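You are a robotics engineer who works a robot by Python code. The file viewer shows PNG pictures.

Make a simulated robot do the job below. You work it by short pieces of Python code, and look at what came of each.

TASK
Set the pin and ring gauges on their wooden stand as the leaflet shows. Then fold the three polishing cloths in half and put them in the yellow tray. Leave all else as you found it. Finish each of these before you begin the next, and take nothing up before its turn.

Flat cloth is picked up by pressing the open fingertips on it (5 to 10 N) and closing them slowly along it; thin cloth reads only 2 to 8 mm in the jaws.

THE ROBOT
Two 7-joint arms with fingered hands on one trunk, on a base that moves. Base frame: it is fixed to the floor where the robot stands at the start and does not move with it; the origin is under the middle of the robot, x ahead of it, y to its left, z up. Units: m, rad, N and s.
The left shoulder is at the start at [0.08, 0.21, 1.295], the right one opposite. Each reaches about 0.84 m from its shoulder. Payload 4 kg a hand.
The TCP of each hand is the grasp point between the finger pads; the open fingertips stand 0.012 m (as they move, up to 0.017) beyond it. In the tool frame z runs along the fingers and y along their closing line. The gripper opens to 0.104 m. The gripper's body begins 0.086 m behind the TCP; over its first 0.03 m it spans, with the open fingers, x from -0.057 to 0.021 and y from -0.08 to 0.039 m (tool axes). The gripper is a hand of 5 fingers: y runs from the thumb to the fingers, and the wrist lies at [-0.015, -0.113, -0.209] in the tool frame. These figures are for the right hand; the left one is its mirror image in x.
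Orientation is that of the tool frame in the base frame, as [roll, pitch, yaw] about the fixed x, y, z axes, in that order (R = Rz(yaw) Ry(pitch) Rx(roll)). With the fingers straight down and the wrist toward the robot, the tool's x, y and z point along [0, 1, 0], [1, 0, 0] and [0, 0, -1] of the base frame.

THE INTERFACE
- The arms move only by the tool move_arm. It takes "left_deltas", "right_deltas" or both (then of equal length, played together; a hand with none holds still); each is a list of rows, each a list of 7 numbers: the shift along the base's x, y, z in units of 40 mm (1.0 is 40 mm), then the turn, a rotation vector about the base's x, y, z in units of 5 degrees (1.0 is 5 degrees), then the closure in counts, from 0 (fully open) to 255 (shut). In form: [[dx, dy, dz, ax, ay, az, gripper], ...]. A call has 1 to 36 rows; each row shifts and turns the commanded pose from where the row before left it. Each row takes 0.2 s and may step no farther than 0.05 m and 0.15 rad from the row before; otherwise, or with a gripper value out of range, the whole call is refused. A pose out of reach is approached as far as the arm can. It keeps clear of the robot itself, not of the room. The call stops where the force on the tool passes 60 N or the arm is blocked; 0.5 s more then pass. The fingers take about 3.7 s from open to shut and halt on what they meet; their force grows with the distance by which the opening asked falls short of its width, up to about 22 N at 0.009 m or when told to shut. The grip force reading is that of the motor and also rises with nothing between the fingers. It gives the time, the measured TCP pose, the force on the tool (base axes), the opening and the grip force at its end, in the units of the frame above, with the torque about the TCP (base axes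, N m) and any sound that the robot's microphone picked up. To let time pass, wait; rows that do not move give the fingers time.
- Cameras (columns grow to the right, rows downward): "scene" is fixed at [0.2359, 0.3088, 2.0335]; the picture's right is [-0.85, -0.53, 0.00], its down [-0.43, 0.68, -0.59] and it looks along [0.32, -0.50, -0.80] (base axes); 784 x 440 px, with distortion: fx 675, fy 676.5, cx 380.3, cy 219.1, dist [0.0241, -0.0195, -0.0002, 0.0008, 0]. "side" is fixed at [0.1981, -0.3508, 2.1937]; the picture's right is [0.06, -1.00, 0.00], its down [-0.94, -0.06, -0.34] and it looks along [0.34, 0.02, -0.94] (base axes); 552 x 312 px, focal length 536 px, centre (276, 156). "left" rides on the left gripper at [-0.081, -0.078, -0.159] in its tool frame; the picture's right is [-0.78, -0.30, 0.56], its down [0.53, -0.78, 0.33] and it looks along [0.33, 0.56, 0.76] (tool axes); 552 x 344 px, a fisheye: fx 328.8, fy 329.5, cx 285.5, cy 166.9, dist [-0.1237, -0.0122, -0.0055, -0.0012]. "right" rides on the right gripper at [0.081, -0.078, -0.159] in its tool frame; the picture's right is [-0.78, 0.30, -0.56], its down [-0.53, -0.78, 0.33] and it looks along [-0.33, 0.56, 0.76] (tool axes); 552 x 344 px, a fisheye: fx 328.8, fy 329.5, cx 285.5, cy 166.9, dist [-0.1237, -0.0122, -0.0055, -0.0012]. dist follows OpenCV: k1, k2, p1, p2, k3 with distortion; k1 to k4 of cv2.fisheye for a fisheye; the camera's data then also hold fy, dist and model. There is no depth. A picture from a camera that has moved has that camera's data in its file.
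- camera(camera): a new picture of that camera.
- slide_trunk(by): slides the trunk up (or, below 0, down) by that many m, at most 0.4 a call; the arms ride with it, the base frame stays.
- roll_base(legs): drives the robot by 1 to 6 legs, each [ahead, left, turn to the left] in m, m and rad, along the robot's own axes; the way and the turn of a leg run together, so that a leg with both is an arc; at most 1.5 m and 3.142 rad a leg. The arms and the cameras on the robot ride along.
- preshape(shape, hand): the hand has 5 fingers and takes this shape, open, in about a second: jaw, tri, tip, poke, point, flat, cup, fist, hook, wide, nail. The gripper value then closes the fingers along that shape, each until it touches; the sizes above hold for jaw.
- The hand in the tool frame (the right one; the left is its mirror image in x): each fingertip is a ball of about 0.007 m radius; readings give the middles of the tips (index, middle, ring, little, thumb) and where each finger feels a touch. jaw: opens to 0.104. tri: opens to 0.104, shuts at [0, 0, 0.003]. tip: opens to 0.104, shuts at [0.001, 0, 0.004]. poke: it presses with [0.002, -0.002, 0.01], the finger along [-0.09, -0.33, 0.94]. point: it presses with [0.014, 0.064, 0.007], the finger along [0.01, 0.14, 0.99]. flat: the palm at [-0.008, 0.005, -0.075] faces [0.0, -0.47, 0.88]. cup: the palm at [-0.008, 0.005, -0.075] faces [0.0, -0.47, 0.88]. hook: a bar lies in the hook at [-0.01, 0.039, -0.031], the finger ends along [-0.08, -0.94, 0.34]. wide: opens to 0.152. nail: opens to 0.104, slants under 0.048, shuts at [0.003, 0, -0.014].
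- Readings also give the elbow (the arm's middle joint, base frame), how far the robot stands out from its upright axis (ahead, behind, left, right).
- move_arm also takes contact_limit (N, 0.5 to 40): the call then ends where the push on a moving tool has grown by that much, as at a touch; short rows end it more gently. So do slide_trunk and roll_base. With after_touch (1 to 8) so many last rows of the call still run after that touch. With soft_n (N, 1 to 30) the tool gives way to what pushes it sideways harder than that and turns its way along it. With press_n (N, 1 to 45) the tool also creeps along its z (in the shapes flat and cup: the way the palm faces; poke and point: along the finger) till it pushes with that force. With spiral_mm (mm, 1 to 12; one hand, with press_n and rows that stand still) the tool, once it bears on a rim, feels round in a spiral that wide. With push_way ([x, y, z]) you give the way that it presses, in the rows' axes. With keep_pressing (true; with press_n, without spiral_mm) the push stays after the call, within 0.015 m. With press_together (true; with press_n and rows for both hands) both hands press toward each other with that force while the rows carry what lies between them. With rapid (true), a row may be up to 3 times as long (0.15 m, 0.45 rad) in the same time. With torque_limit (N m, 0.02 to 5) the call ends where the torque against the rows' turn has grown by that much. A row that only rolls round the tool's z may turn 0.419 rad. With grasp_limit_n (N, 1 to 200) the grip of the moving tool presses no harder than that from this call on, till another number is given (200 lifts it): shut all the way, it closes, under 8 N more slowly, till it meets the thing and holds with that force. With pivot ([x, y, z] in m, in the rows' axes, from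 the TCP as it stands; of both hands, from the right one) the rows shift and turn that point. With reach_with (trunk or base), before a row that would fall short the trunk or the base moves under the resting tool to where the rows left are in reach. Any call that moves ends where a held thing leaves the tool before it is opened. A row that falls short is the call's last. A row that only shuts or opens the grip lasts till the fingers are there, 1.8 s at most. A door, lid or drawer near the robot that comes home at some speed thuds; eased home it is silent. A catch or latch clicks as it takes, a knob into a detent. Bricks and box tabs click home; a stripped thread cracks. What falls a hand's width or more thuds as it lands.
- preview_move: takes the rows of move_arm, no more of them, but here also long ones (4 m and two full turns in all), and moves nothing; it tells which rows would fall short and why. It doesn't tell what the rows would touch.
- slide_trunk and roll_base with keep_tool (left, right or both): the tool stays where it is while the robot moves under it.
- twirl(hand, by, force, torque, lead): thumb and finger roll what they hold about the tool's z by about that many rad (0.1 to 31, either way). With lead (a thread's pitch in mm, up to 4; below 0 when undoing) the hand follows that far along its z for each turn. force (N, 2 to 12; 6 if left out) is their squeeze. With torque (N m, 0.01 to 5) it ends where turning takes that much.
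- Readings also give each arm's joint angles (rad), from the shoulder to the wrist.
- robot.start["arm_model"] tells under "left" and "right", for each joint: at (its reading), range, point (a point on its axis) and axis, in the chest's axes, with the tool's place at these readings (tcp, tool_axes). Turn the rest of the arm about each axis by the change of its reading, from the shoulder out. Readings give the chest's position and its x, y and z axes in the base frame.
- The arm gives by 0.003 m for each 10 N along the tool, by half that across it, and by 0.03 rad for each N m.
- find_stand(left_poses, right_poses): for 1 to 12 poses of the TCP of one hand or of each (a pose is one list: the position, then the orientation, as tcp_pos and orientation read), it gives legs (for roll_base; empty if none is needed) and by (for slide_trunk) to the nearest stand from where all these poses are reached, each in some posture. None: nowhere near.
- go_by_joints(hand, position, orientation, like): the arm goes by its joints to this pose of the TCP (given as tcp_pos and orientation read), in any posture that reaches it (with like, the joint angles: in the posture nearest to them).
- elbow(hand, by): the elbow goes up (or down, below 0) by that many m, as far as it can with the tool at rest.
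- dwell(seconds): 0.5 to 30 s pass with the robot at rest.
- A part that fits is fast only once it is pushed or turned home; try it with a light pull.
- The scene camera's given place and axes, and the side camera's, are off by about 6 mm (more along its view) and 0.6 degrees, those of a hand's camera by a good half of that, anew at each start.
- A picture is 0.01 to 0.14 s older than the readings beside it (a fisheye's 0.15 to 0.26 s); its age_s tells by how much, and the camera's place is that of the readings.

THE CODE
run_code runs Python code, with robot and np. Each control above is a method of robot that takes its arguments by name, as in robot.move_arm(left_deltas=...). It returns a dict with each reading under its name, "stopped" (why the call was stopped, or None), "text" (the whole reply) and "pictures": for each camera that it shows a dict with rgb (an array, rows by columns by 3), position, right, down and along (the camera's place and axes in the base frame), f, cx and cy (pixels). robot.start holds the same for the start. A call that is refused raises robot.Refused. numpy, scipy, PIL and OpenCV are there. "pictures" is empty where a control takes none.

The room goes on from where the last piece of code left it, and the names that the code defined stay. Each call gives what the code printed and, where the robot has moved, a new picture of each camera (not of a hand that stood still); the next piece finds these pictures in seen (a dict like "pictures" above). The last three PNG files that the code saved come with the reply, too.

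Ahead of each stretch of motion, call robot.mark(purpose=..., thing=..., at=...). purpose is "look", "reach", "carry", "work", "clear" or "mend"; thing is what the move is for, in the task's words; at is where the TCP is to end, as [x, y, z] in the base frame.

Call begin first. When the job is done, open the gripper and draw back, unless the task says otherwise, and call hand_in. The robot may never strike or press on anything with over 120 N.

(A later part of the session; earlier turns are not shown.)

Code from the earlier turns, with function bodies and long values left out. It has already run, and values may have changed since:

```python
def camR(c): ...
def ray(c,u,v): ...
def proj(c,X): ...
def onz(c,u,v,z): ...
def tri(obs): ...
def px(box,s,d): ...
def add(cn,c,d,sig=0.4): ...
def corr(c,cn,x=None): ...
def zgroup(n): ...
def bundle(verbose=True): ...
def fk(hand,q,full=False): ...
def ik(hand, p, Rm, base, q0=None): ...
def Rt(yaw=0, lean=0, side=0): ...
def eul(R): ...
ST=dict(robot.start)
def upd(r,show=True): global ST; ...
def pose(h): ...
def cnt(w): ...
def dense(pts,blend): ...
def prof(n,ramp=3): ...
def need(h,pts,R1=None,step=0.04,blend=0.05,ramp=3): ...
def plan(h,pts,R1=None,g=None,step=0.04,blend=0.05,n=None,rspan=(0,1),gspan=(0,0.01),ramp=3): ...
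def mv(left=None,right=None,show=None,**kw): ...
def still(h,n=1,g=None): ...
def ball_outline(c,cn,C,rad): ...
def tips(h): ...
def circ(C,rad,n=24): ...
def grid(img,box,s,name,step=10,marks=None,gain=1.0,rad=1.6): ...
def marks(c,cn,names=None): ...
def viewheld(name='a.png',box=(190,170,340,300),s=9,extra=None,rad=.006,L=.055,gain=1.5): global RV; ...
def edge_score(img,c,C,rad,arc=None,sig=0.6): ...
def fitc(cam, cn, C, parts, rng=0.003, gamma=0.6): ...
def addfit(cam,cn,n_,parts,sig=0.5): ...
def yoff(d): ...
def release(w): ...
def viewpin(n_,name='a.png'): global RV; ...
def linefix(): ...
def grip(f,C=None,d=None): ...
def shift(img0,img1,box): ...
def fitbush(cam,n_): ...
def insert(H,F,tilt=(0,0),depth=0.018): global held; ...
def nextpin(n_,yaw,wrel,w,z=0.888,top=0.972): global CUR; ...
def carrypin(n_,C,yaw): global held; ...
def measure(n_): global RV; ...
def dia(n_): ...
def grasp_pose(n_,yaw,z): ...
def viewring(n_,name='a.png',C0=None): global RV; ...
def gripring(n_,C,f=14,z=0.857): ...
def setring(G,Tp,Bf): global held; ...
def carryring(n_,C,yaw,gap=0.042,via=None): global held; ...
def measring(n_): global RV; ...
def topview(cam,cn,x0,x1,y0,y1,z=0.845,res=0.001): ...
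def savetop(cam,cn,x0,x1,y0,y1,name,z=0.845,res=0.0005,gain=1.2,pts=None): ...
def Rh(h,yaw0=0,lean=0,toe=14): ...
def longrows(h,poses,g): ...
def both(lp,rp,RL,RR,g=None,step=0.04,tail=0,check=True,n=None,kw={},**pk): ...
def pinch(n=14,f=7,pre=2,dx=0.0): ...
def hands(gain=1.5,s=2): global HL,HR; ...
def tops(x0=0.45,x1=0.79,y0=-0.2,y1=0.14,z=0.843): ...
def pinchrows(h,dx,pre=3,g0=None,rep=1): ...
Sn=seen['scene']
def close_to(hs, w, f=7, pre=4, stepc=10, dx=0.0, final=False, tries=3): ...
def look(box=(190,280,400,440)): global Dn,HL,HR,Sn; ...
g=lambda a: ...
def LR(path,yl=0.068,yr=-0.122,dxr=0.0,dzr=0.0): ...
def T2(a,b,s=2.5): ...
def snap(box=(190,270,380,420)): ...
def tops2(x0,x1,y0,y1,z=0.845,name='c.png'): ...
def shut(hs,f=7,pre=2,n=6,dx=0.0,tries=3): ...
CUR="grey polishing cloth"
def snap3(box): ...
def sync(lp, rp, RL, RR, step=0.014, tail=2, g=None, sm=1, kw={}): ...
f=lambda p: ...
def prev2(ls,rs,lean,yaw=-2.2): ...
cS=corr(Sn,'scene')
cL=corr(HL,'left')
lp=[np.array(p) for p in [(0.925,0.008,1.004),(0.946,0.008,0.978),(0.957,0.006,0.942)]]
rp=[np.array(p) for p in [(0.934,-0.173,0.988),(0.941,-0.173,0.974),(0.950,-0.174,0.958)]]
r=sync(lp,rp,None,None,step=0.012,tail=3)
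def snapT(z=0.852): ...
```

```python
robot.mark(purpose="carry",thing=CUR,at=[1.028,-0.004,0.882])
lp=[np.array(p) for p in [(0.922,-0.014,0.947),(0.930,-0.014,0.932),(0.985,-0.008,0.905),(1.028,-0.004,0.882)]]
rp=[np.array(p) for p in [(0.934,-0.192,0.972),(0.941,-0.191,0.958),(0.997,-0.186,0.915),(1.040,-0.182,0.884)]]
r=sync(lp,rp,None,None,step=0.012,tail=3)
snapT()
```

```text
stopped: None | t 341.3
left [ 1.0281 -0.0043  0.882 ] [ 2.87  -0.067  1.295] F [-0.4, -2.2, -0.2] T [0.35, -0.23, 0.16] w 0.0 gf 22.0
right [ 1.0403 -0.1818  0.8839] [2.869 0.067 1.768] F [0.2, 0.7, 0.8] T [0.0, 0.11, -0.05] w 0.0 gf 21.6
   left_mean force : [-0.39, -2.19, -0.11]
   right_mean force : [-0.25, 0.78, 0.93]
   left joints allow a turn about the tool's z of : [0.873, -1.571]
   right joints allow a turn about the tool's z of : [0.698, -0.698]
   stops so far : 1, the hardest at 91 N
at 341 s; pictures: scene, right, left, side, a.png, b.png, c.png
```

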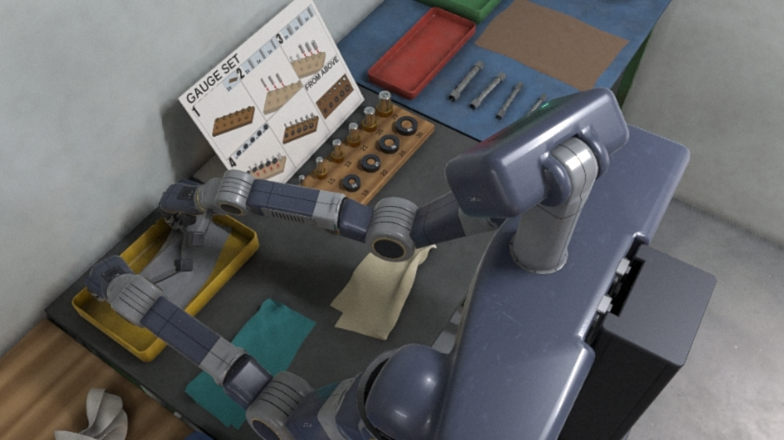

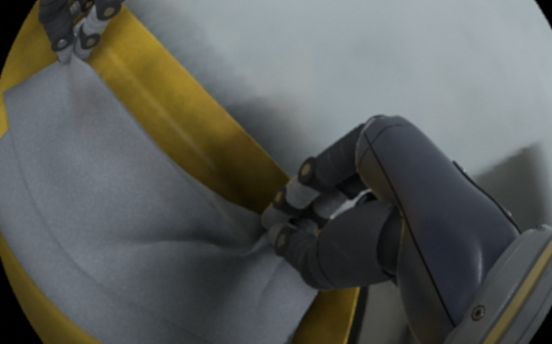

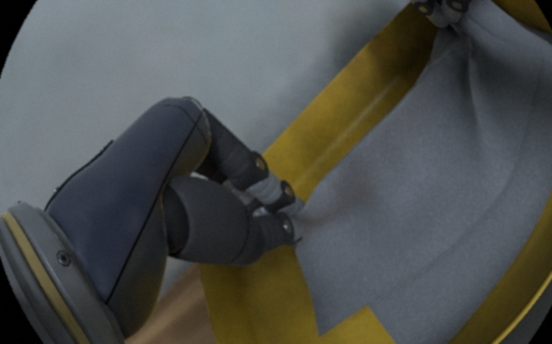

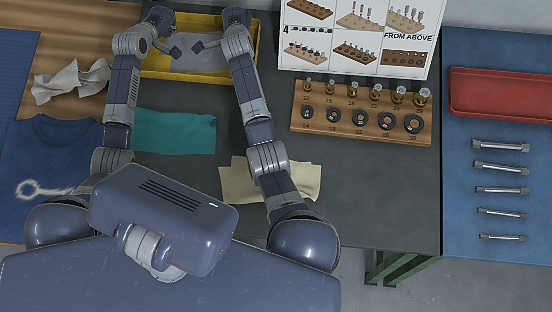

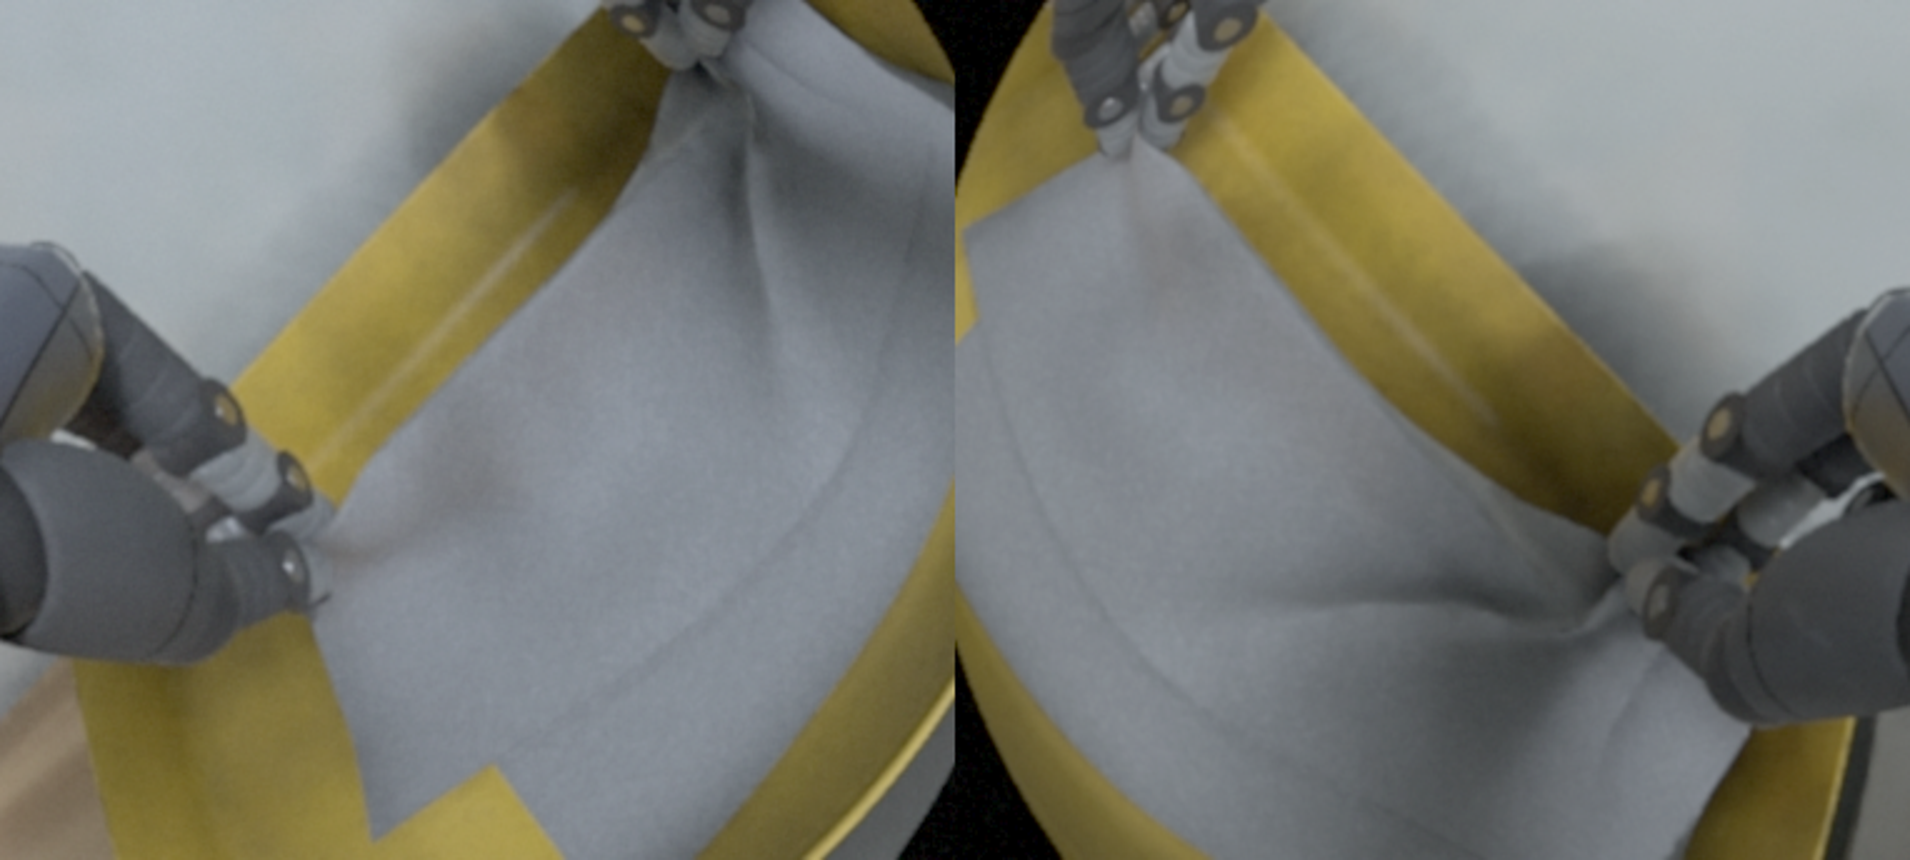

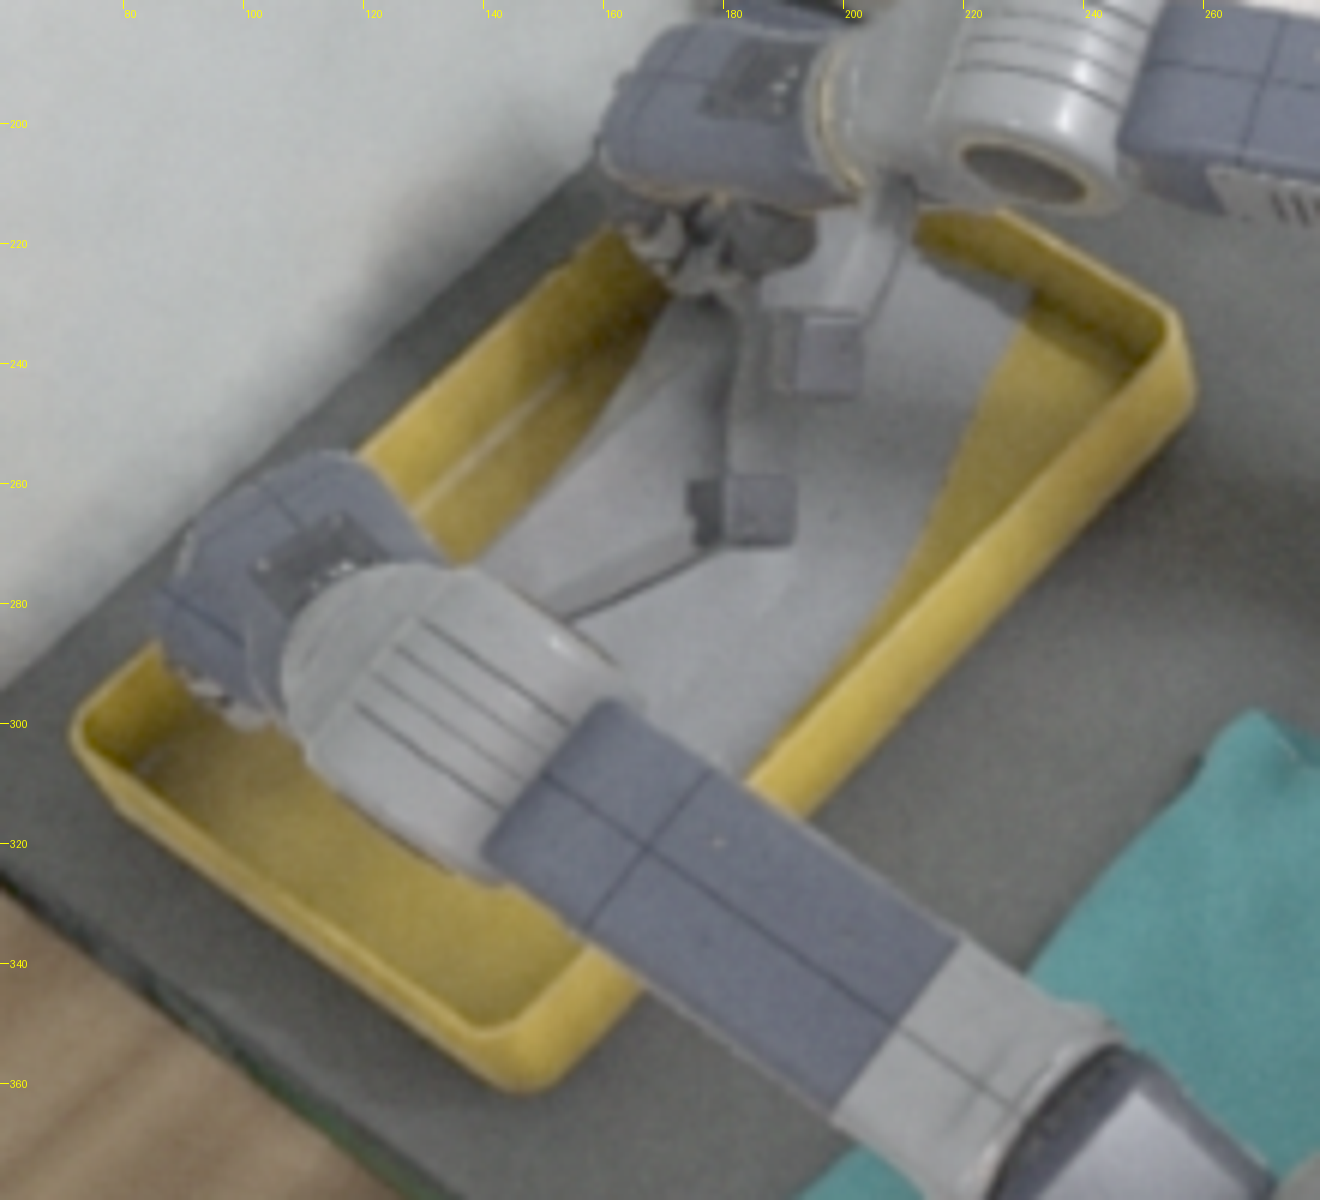

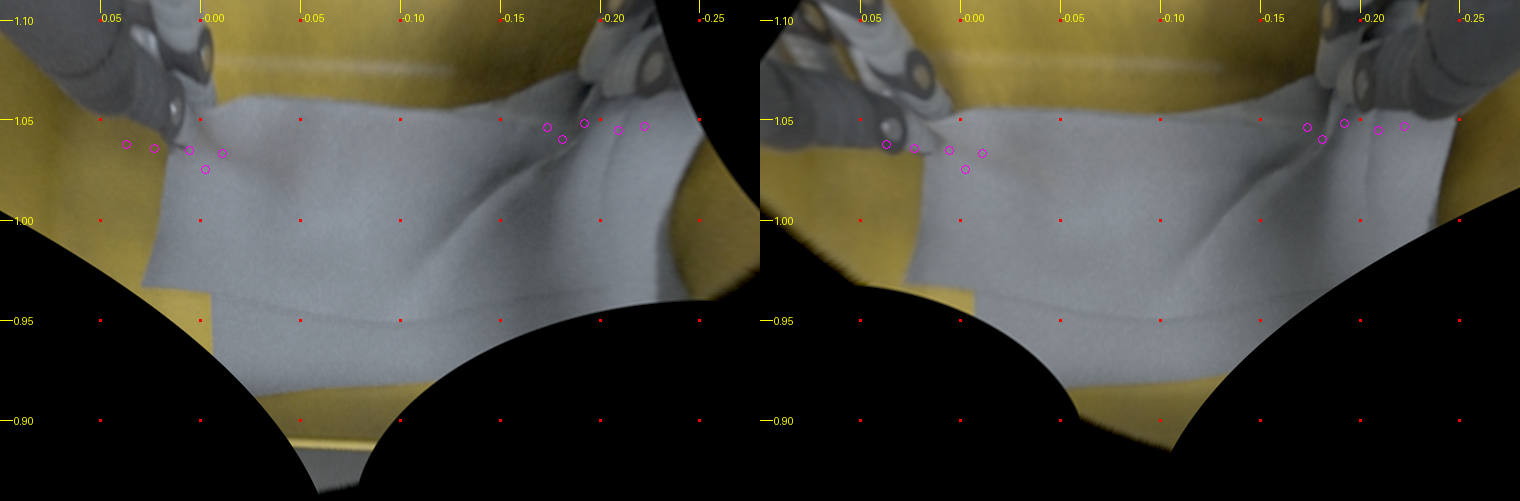

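```python
robot.mark(purpose="mend",thing=CUR,at=[0.928,-0.016,0.938])
lp=[np.array(p) for p in [(1.030,0.013,0.886),(0.992,0.009,0.926),(0.928,-0.016,0.938)]]
rp=[np.array(p) for p in [(1.040,-0.165,0.886),(1.030,-0.166,0.896),(1.013,-0.170,0.912)]]
r=sync(lp,rp,None,None,step=0.012,tail=3,sm=0)
snapT()
```

```text
stopped: None | t 344.8
left [ 0.928  -0.0159  0.938 ] [ 2.87  -0.067  1.295] F [0.9, -1.7, -0.6] T [0.11, -0.14, 0.1] w 0.0 gf 22.2
right [ 1.0128 -0.17    0.9119] [2.869 0.067 1.767] F [0.2, 0.0, 1.8] T [0.11, 0.12, 0.06] w 0.0 gf 21.7
   left_mean force : [0.94, -1.78, -0.71]
   right_mean force : [0.17, 0.25, 1.88]
   left joints allow a turn about the tool's z of : [2.094, -2.793]
   right joints allow a turn about the tool's z of : [0.873, -1.047]
   stops so far : 1, the hardest at 91 N
at 345 s; pictures: scene, right, left, side, a.png, b.png, c.png
```

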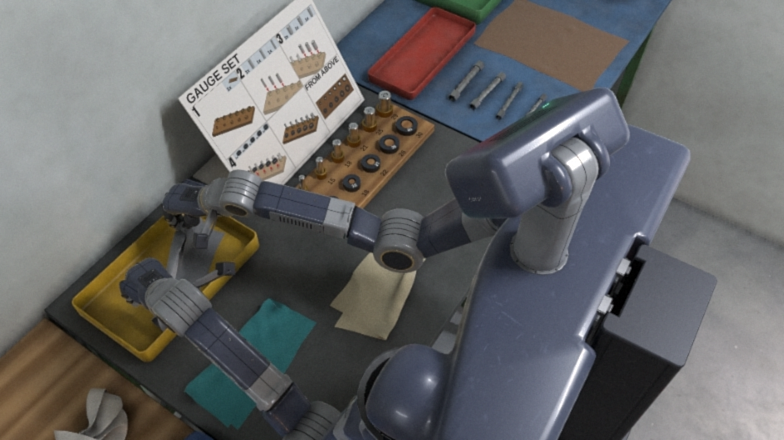

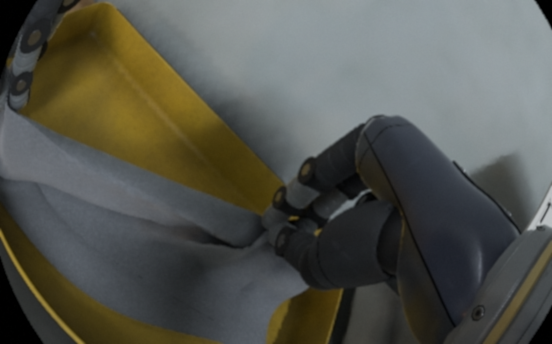

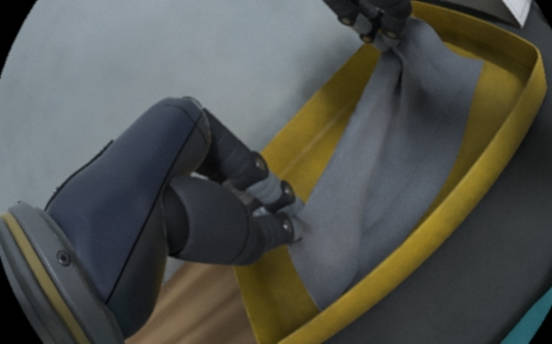

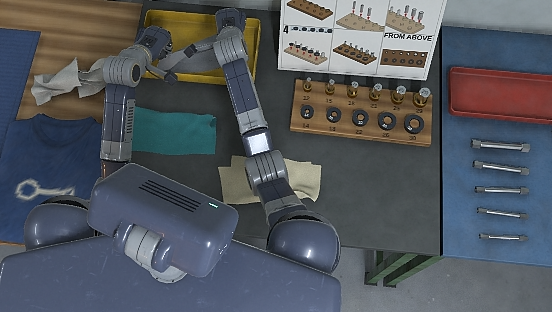

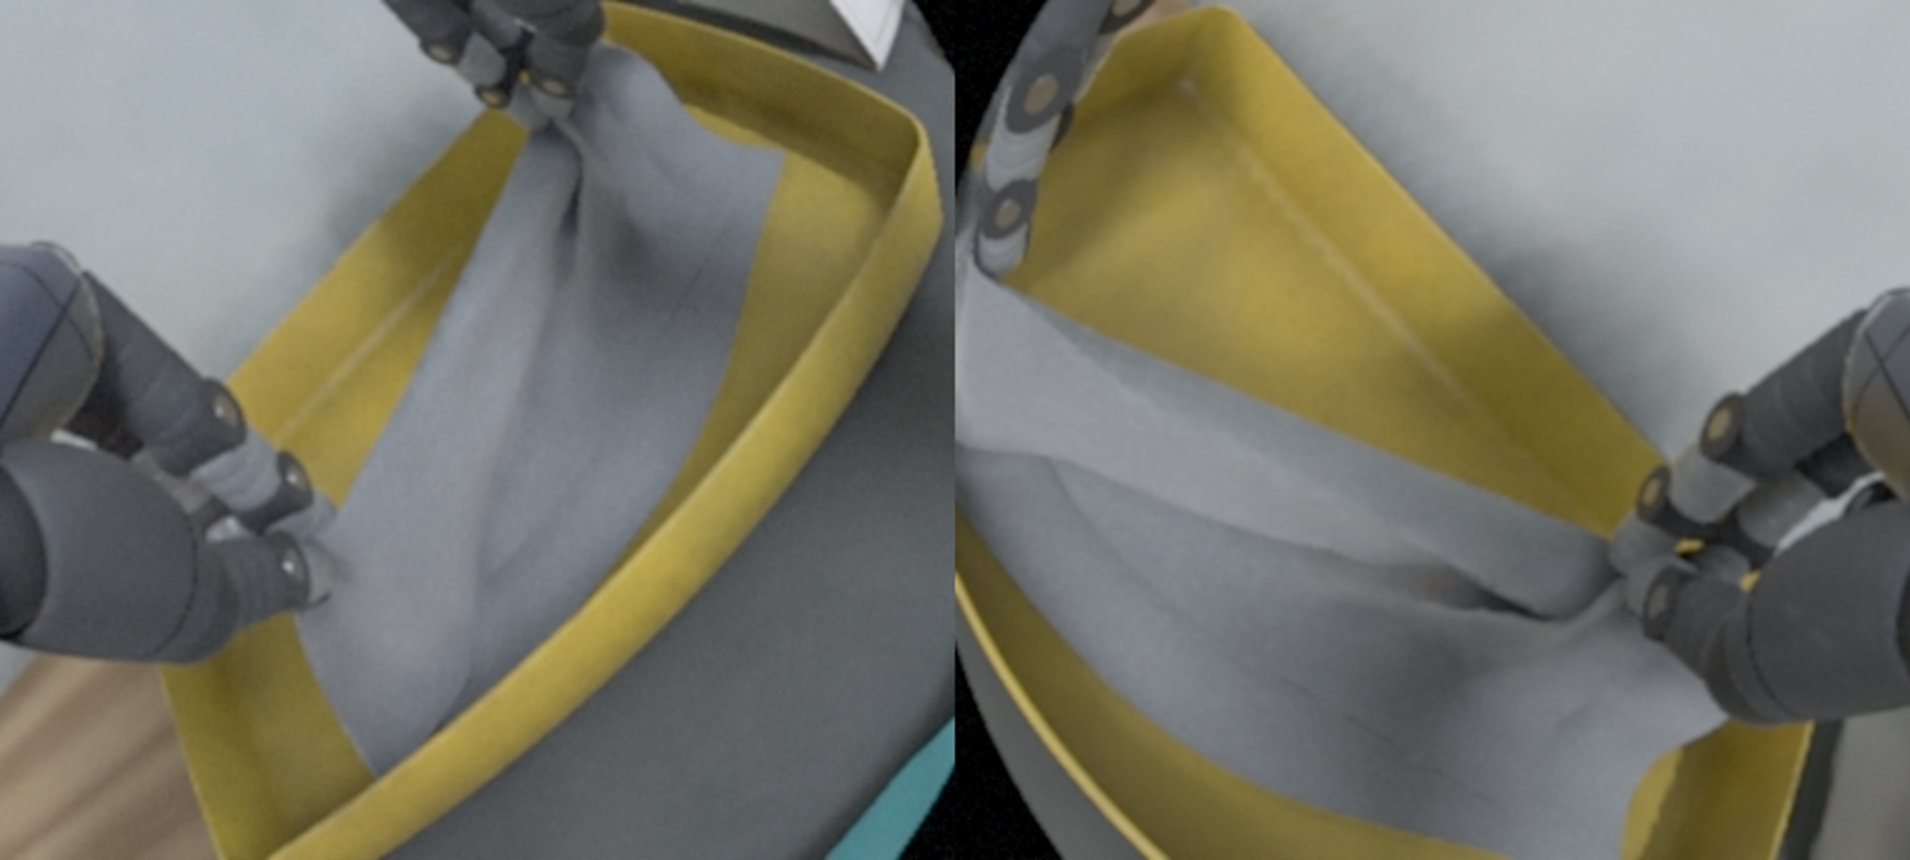

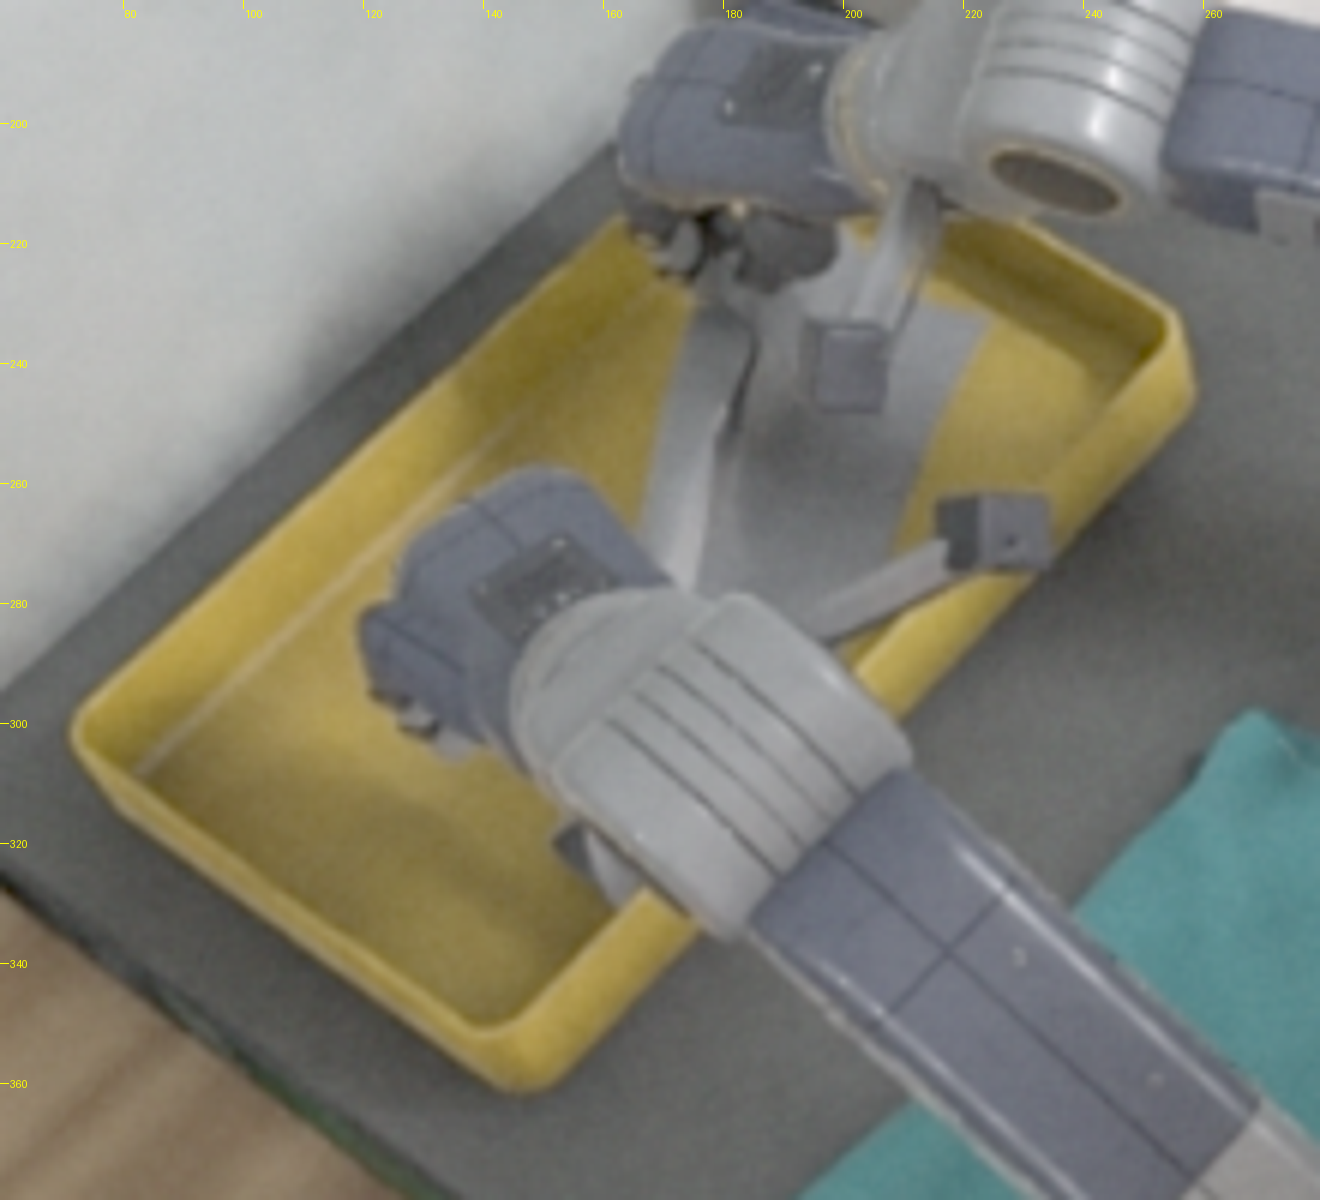

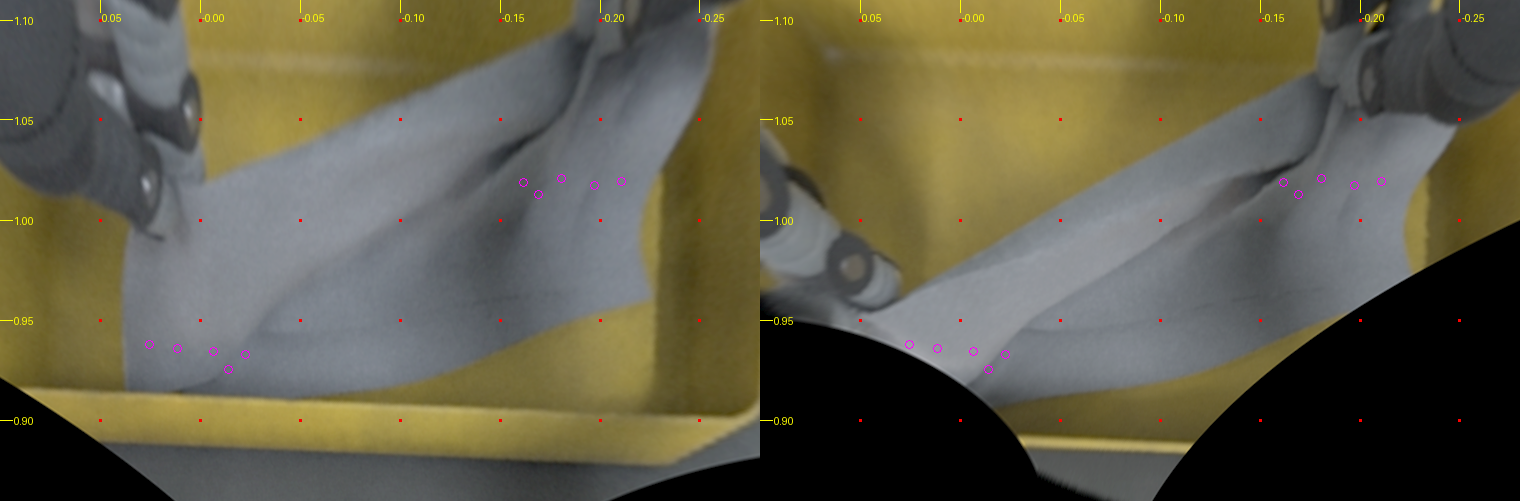

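```python
robot.mark(purpose="carry",thing=CUR,at=[0.998,-0.004,0.877])
lp=[np.array(p) for p in [(0.940,-0.017,0.926),(0.976,-0.009,0.902),(0.998,-0.004,0.877)]]
rp=[np.array(p) for p in [(1.018,-0.171,0.908),(1.030,-0.174,0.895),(1.040,-0.177,0.880)]]
r=sync(lp,rp,None,None,step=0.012,tail=3)
snapT()
```

```text
stopped: None | t 348.0
left [ 0.998  -0.0044  0.8771] [ 2.87  -0.067  1.295] F [-1.3, -1.7, 0.0] T [0.15, -0.25, 0.07] w 0.0 gf 22.1
right [ 1.0407 -0.1776  0.8799] [2.869 0.067 1.767] F [-0.2, 0.7, 1.9] T [0.03, 0.07, -0.05] w 0.0 gf 22.5
   left_mean force : [-1.1, -1.73, 0.16]
   right_mean force : [-0.09, 0.62, 1.95]
   left joints allow a turn about the tool's z of : [1.047, -1.745]
   right joints allow a turn about the tool's z of : [0.698, -0.698]
   stops so far : 1, the hardest at 91 N
at 348 s; pictures: scene, right, left, side, a.png, b.png, c.png
```

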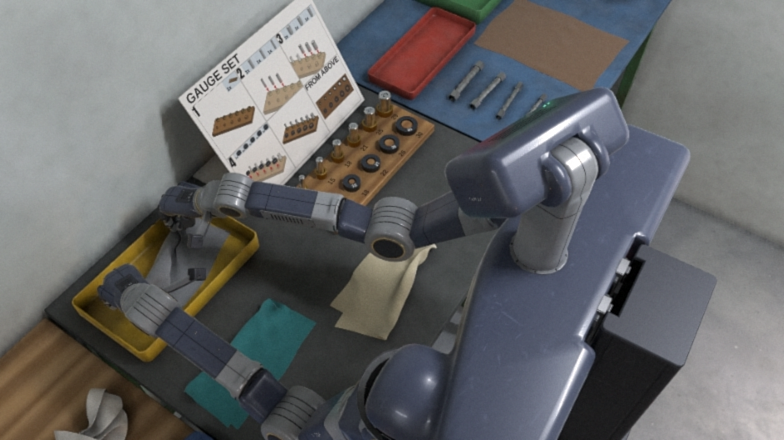

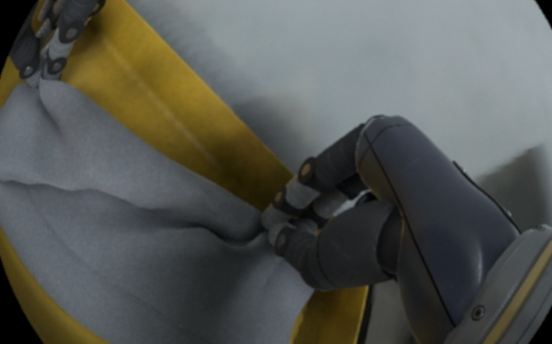

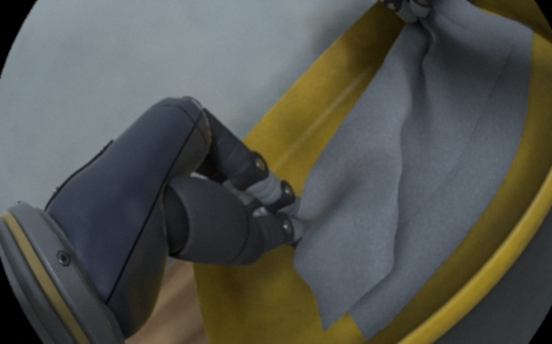

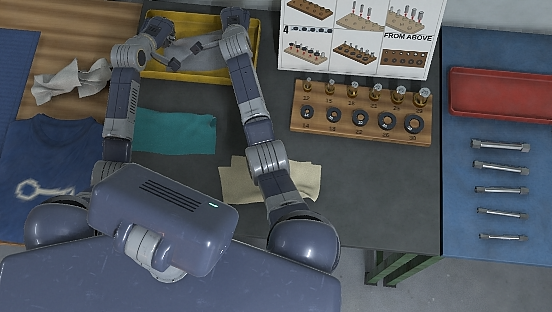

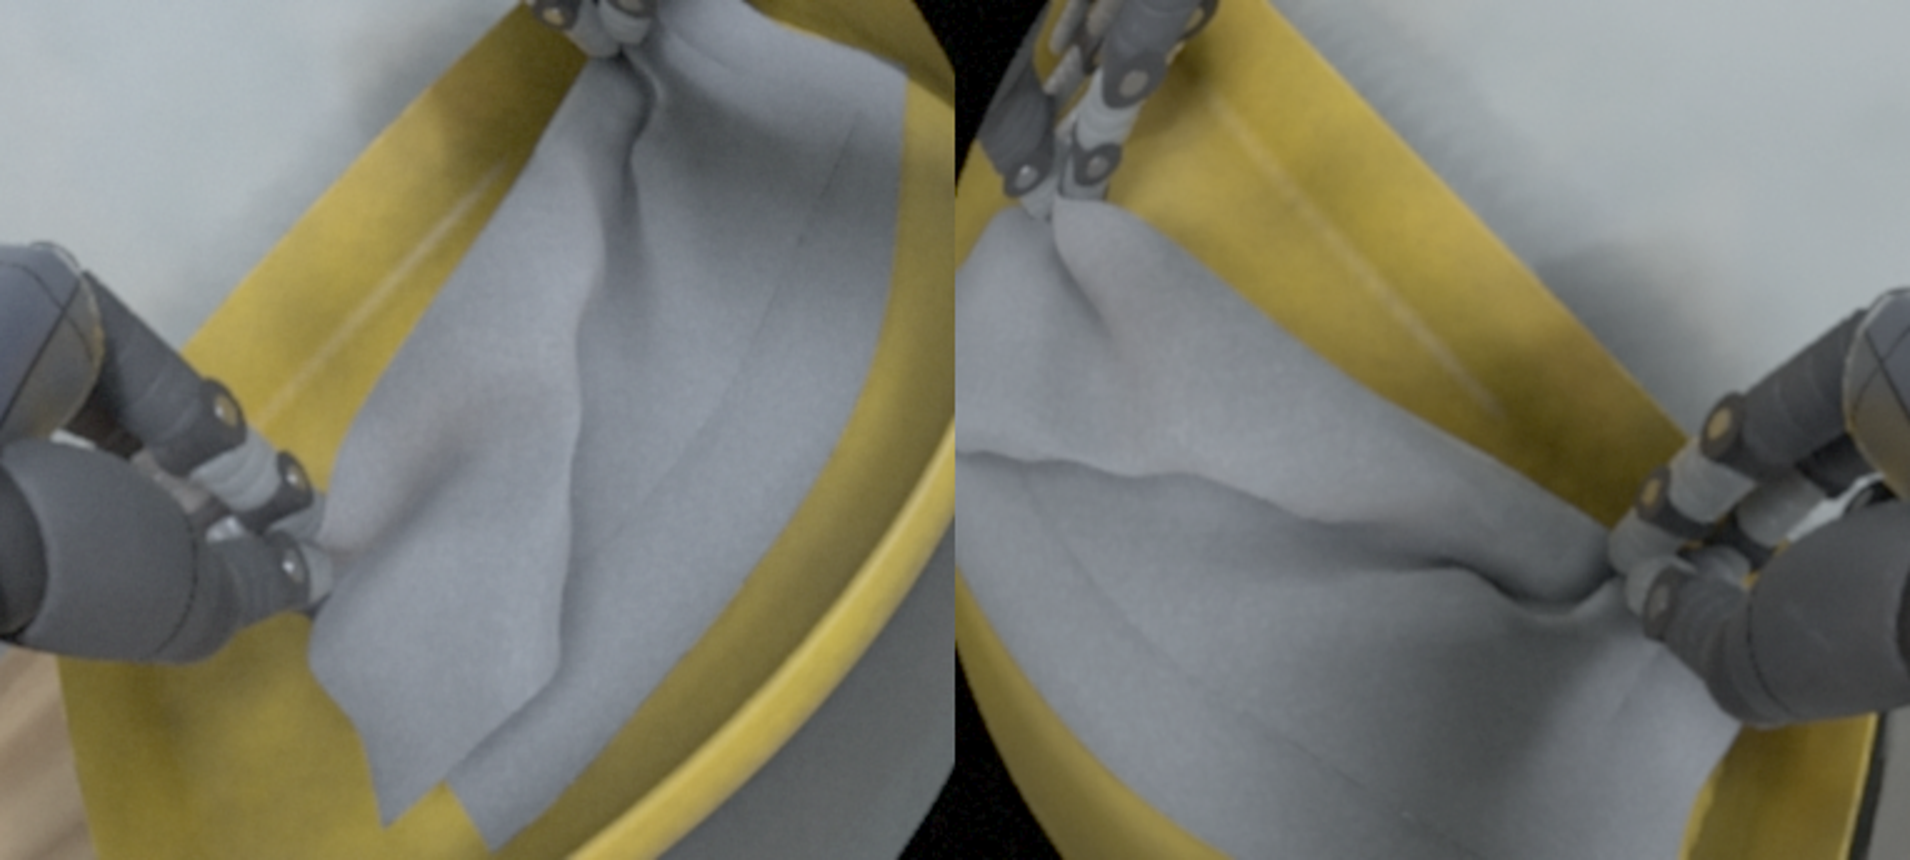

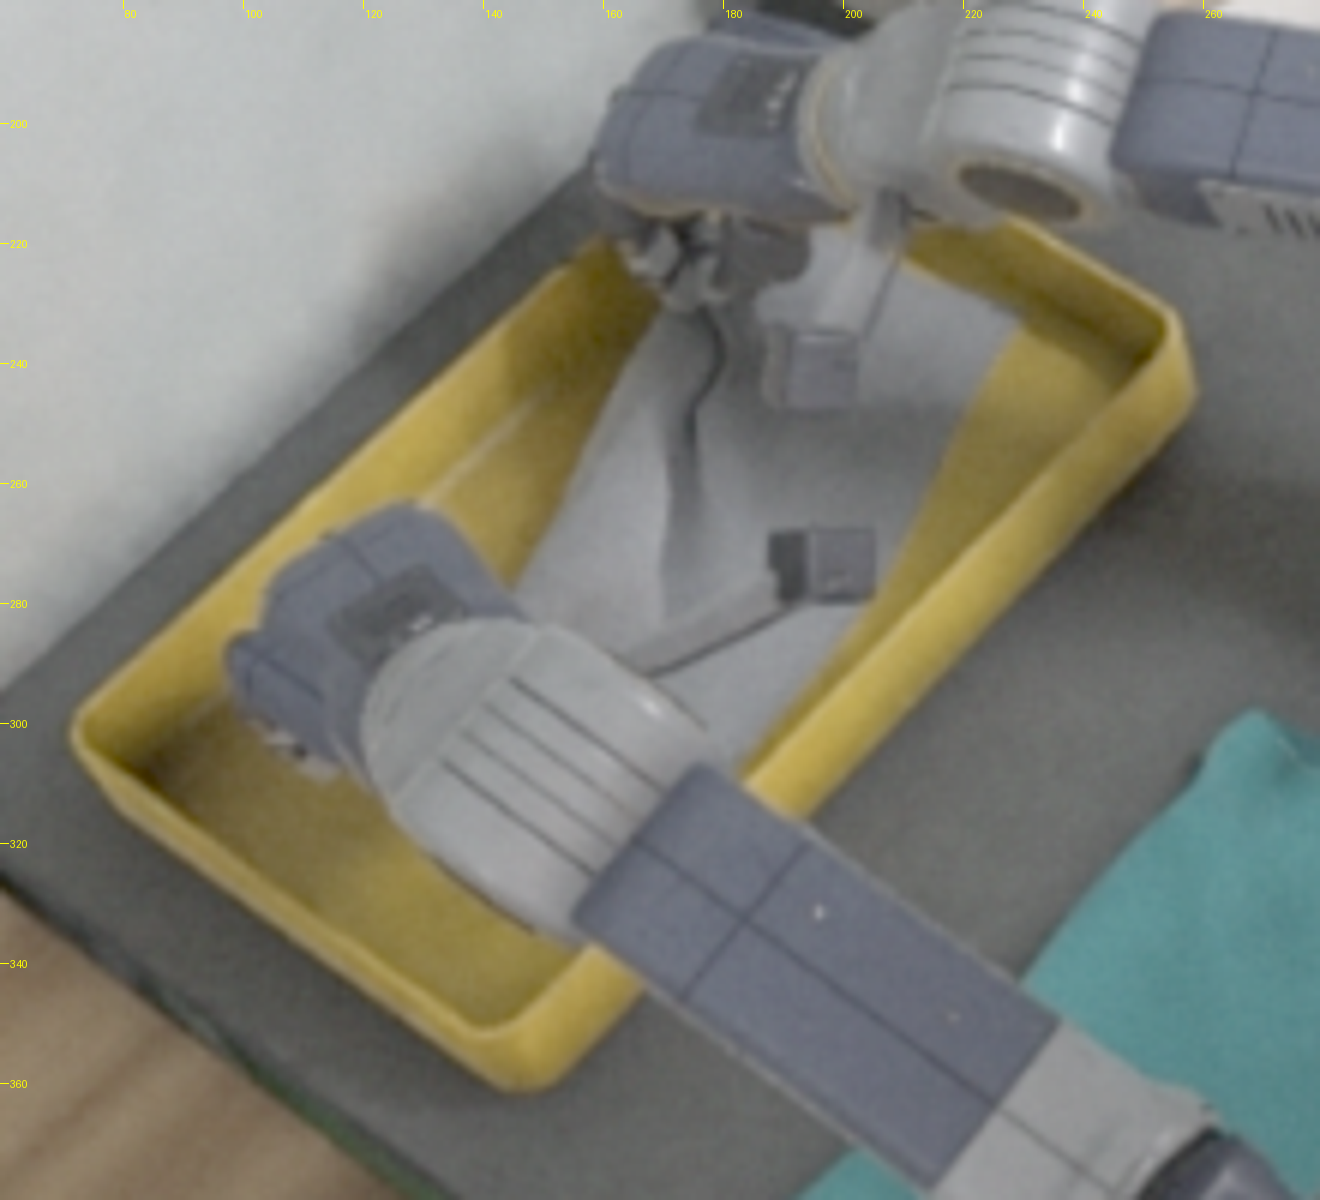

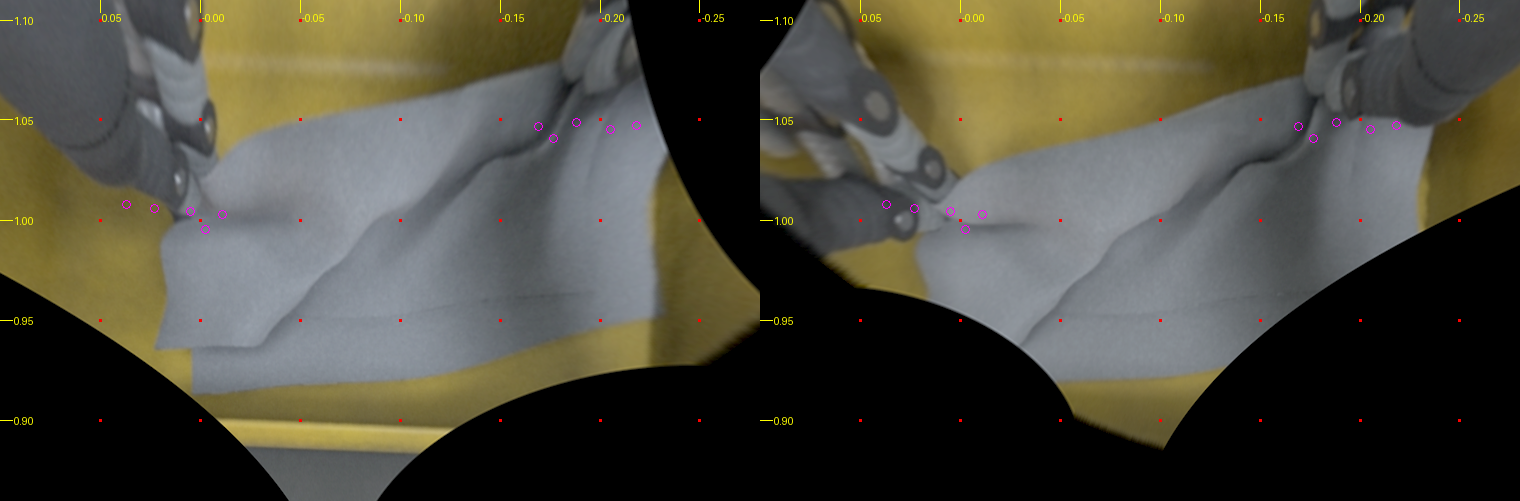

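```python
robot.mark(purpose="clear",thing=CUR,at=[0.975,0.0,0.965])
gs=[220,205,190,178]
rl=[[0.001/.04,0,0.0015/.04,0,0,0,x] for x in gs]+[[0,0,0.002/.04,0,0,0,178]]*2
rr=[[-0.003/.04,0,0.0015/.04,0,0,0,x] for x in gs]+[[0,0,0.002/.04,0,0,0,178]]*2
r=mv(rl,rr)
r=both([np.array([1.0,-0.004,0.925]),np.array([0.975,0.008,0.965])],[np.array([1.022,-0.177,0.925]),np.array([0.975,-0.18,0.965])],Rh('left',-2.2,10),Rh('right',-2.2,10),step=0.025,tail=3,blend=0.02)
snapT()
```

```text
stopped: None | t 349.8
left [ 1.0018 -0.004   0.8875] [ 2.87  -0.067  1.295] F [-1.1, -1.6, -0.6] T [0.32, -0.35, 0.03] w 0.032 gf 0.0
right [ 1.0283 -0.1773  0.8904] [2.869 0.067 1.767] F [0.7, 0.4, 0.9] T [0.15, 0.08, -0.05] w 0.0299 gf 0.1
   left joints allow a turn about the tool's z of : [1.047, -1.745]
   right joints allow a turn about the tool's z of : [0.698, -0.873]
   stops so far : 1, the hardest at 91 N
stopped: None | t 351.7
left [0.9747 0.0082 0.9648] [ 2.976 -0.043  1.29 ] F [1.1, -1.8, -0.2] T [0.25, 0.07, 0.01] w 0.032 gf 0.1
right [ 0.9746 -0.1801  0.9648] [2.974 0.045 1.769] F [-0.1, -0.6, 1.5] T [0.22, 0.23, 0.07] w 0.0299 gf 0.0
   left_mean force : [0.84, -1.88, -0.07]
   right_mean force : [-0.16, -0.68, 1.15]
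   left joints allow a turn about the tool's z of : [1.222, -1.92]
   right joints allow a turn about the tool's z of : [1.222, -1.222]
   stops so far : 1, the hardest at 91 N
at 352 s; pictures: scene, right, left, side, a.png, b.png, c.png
```

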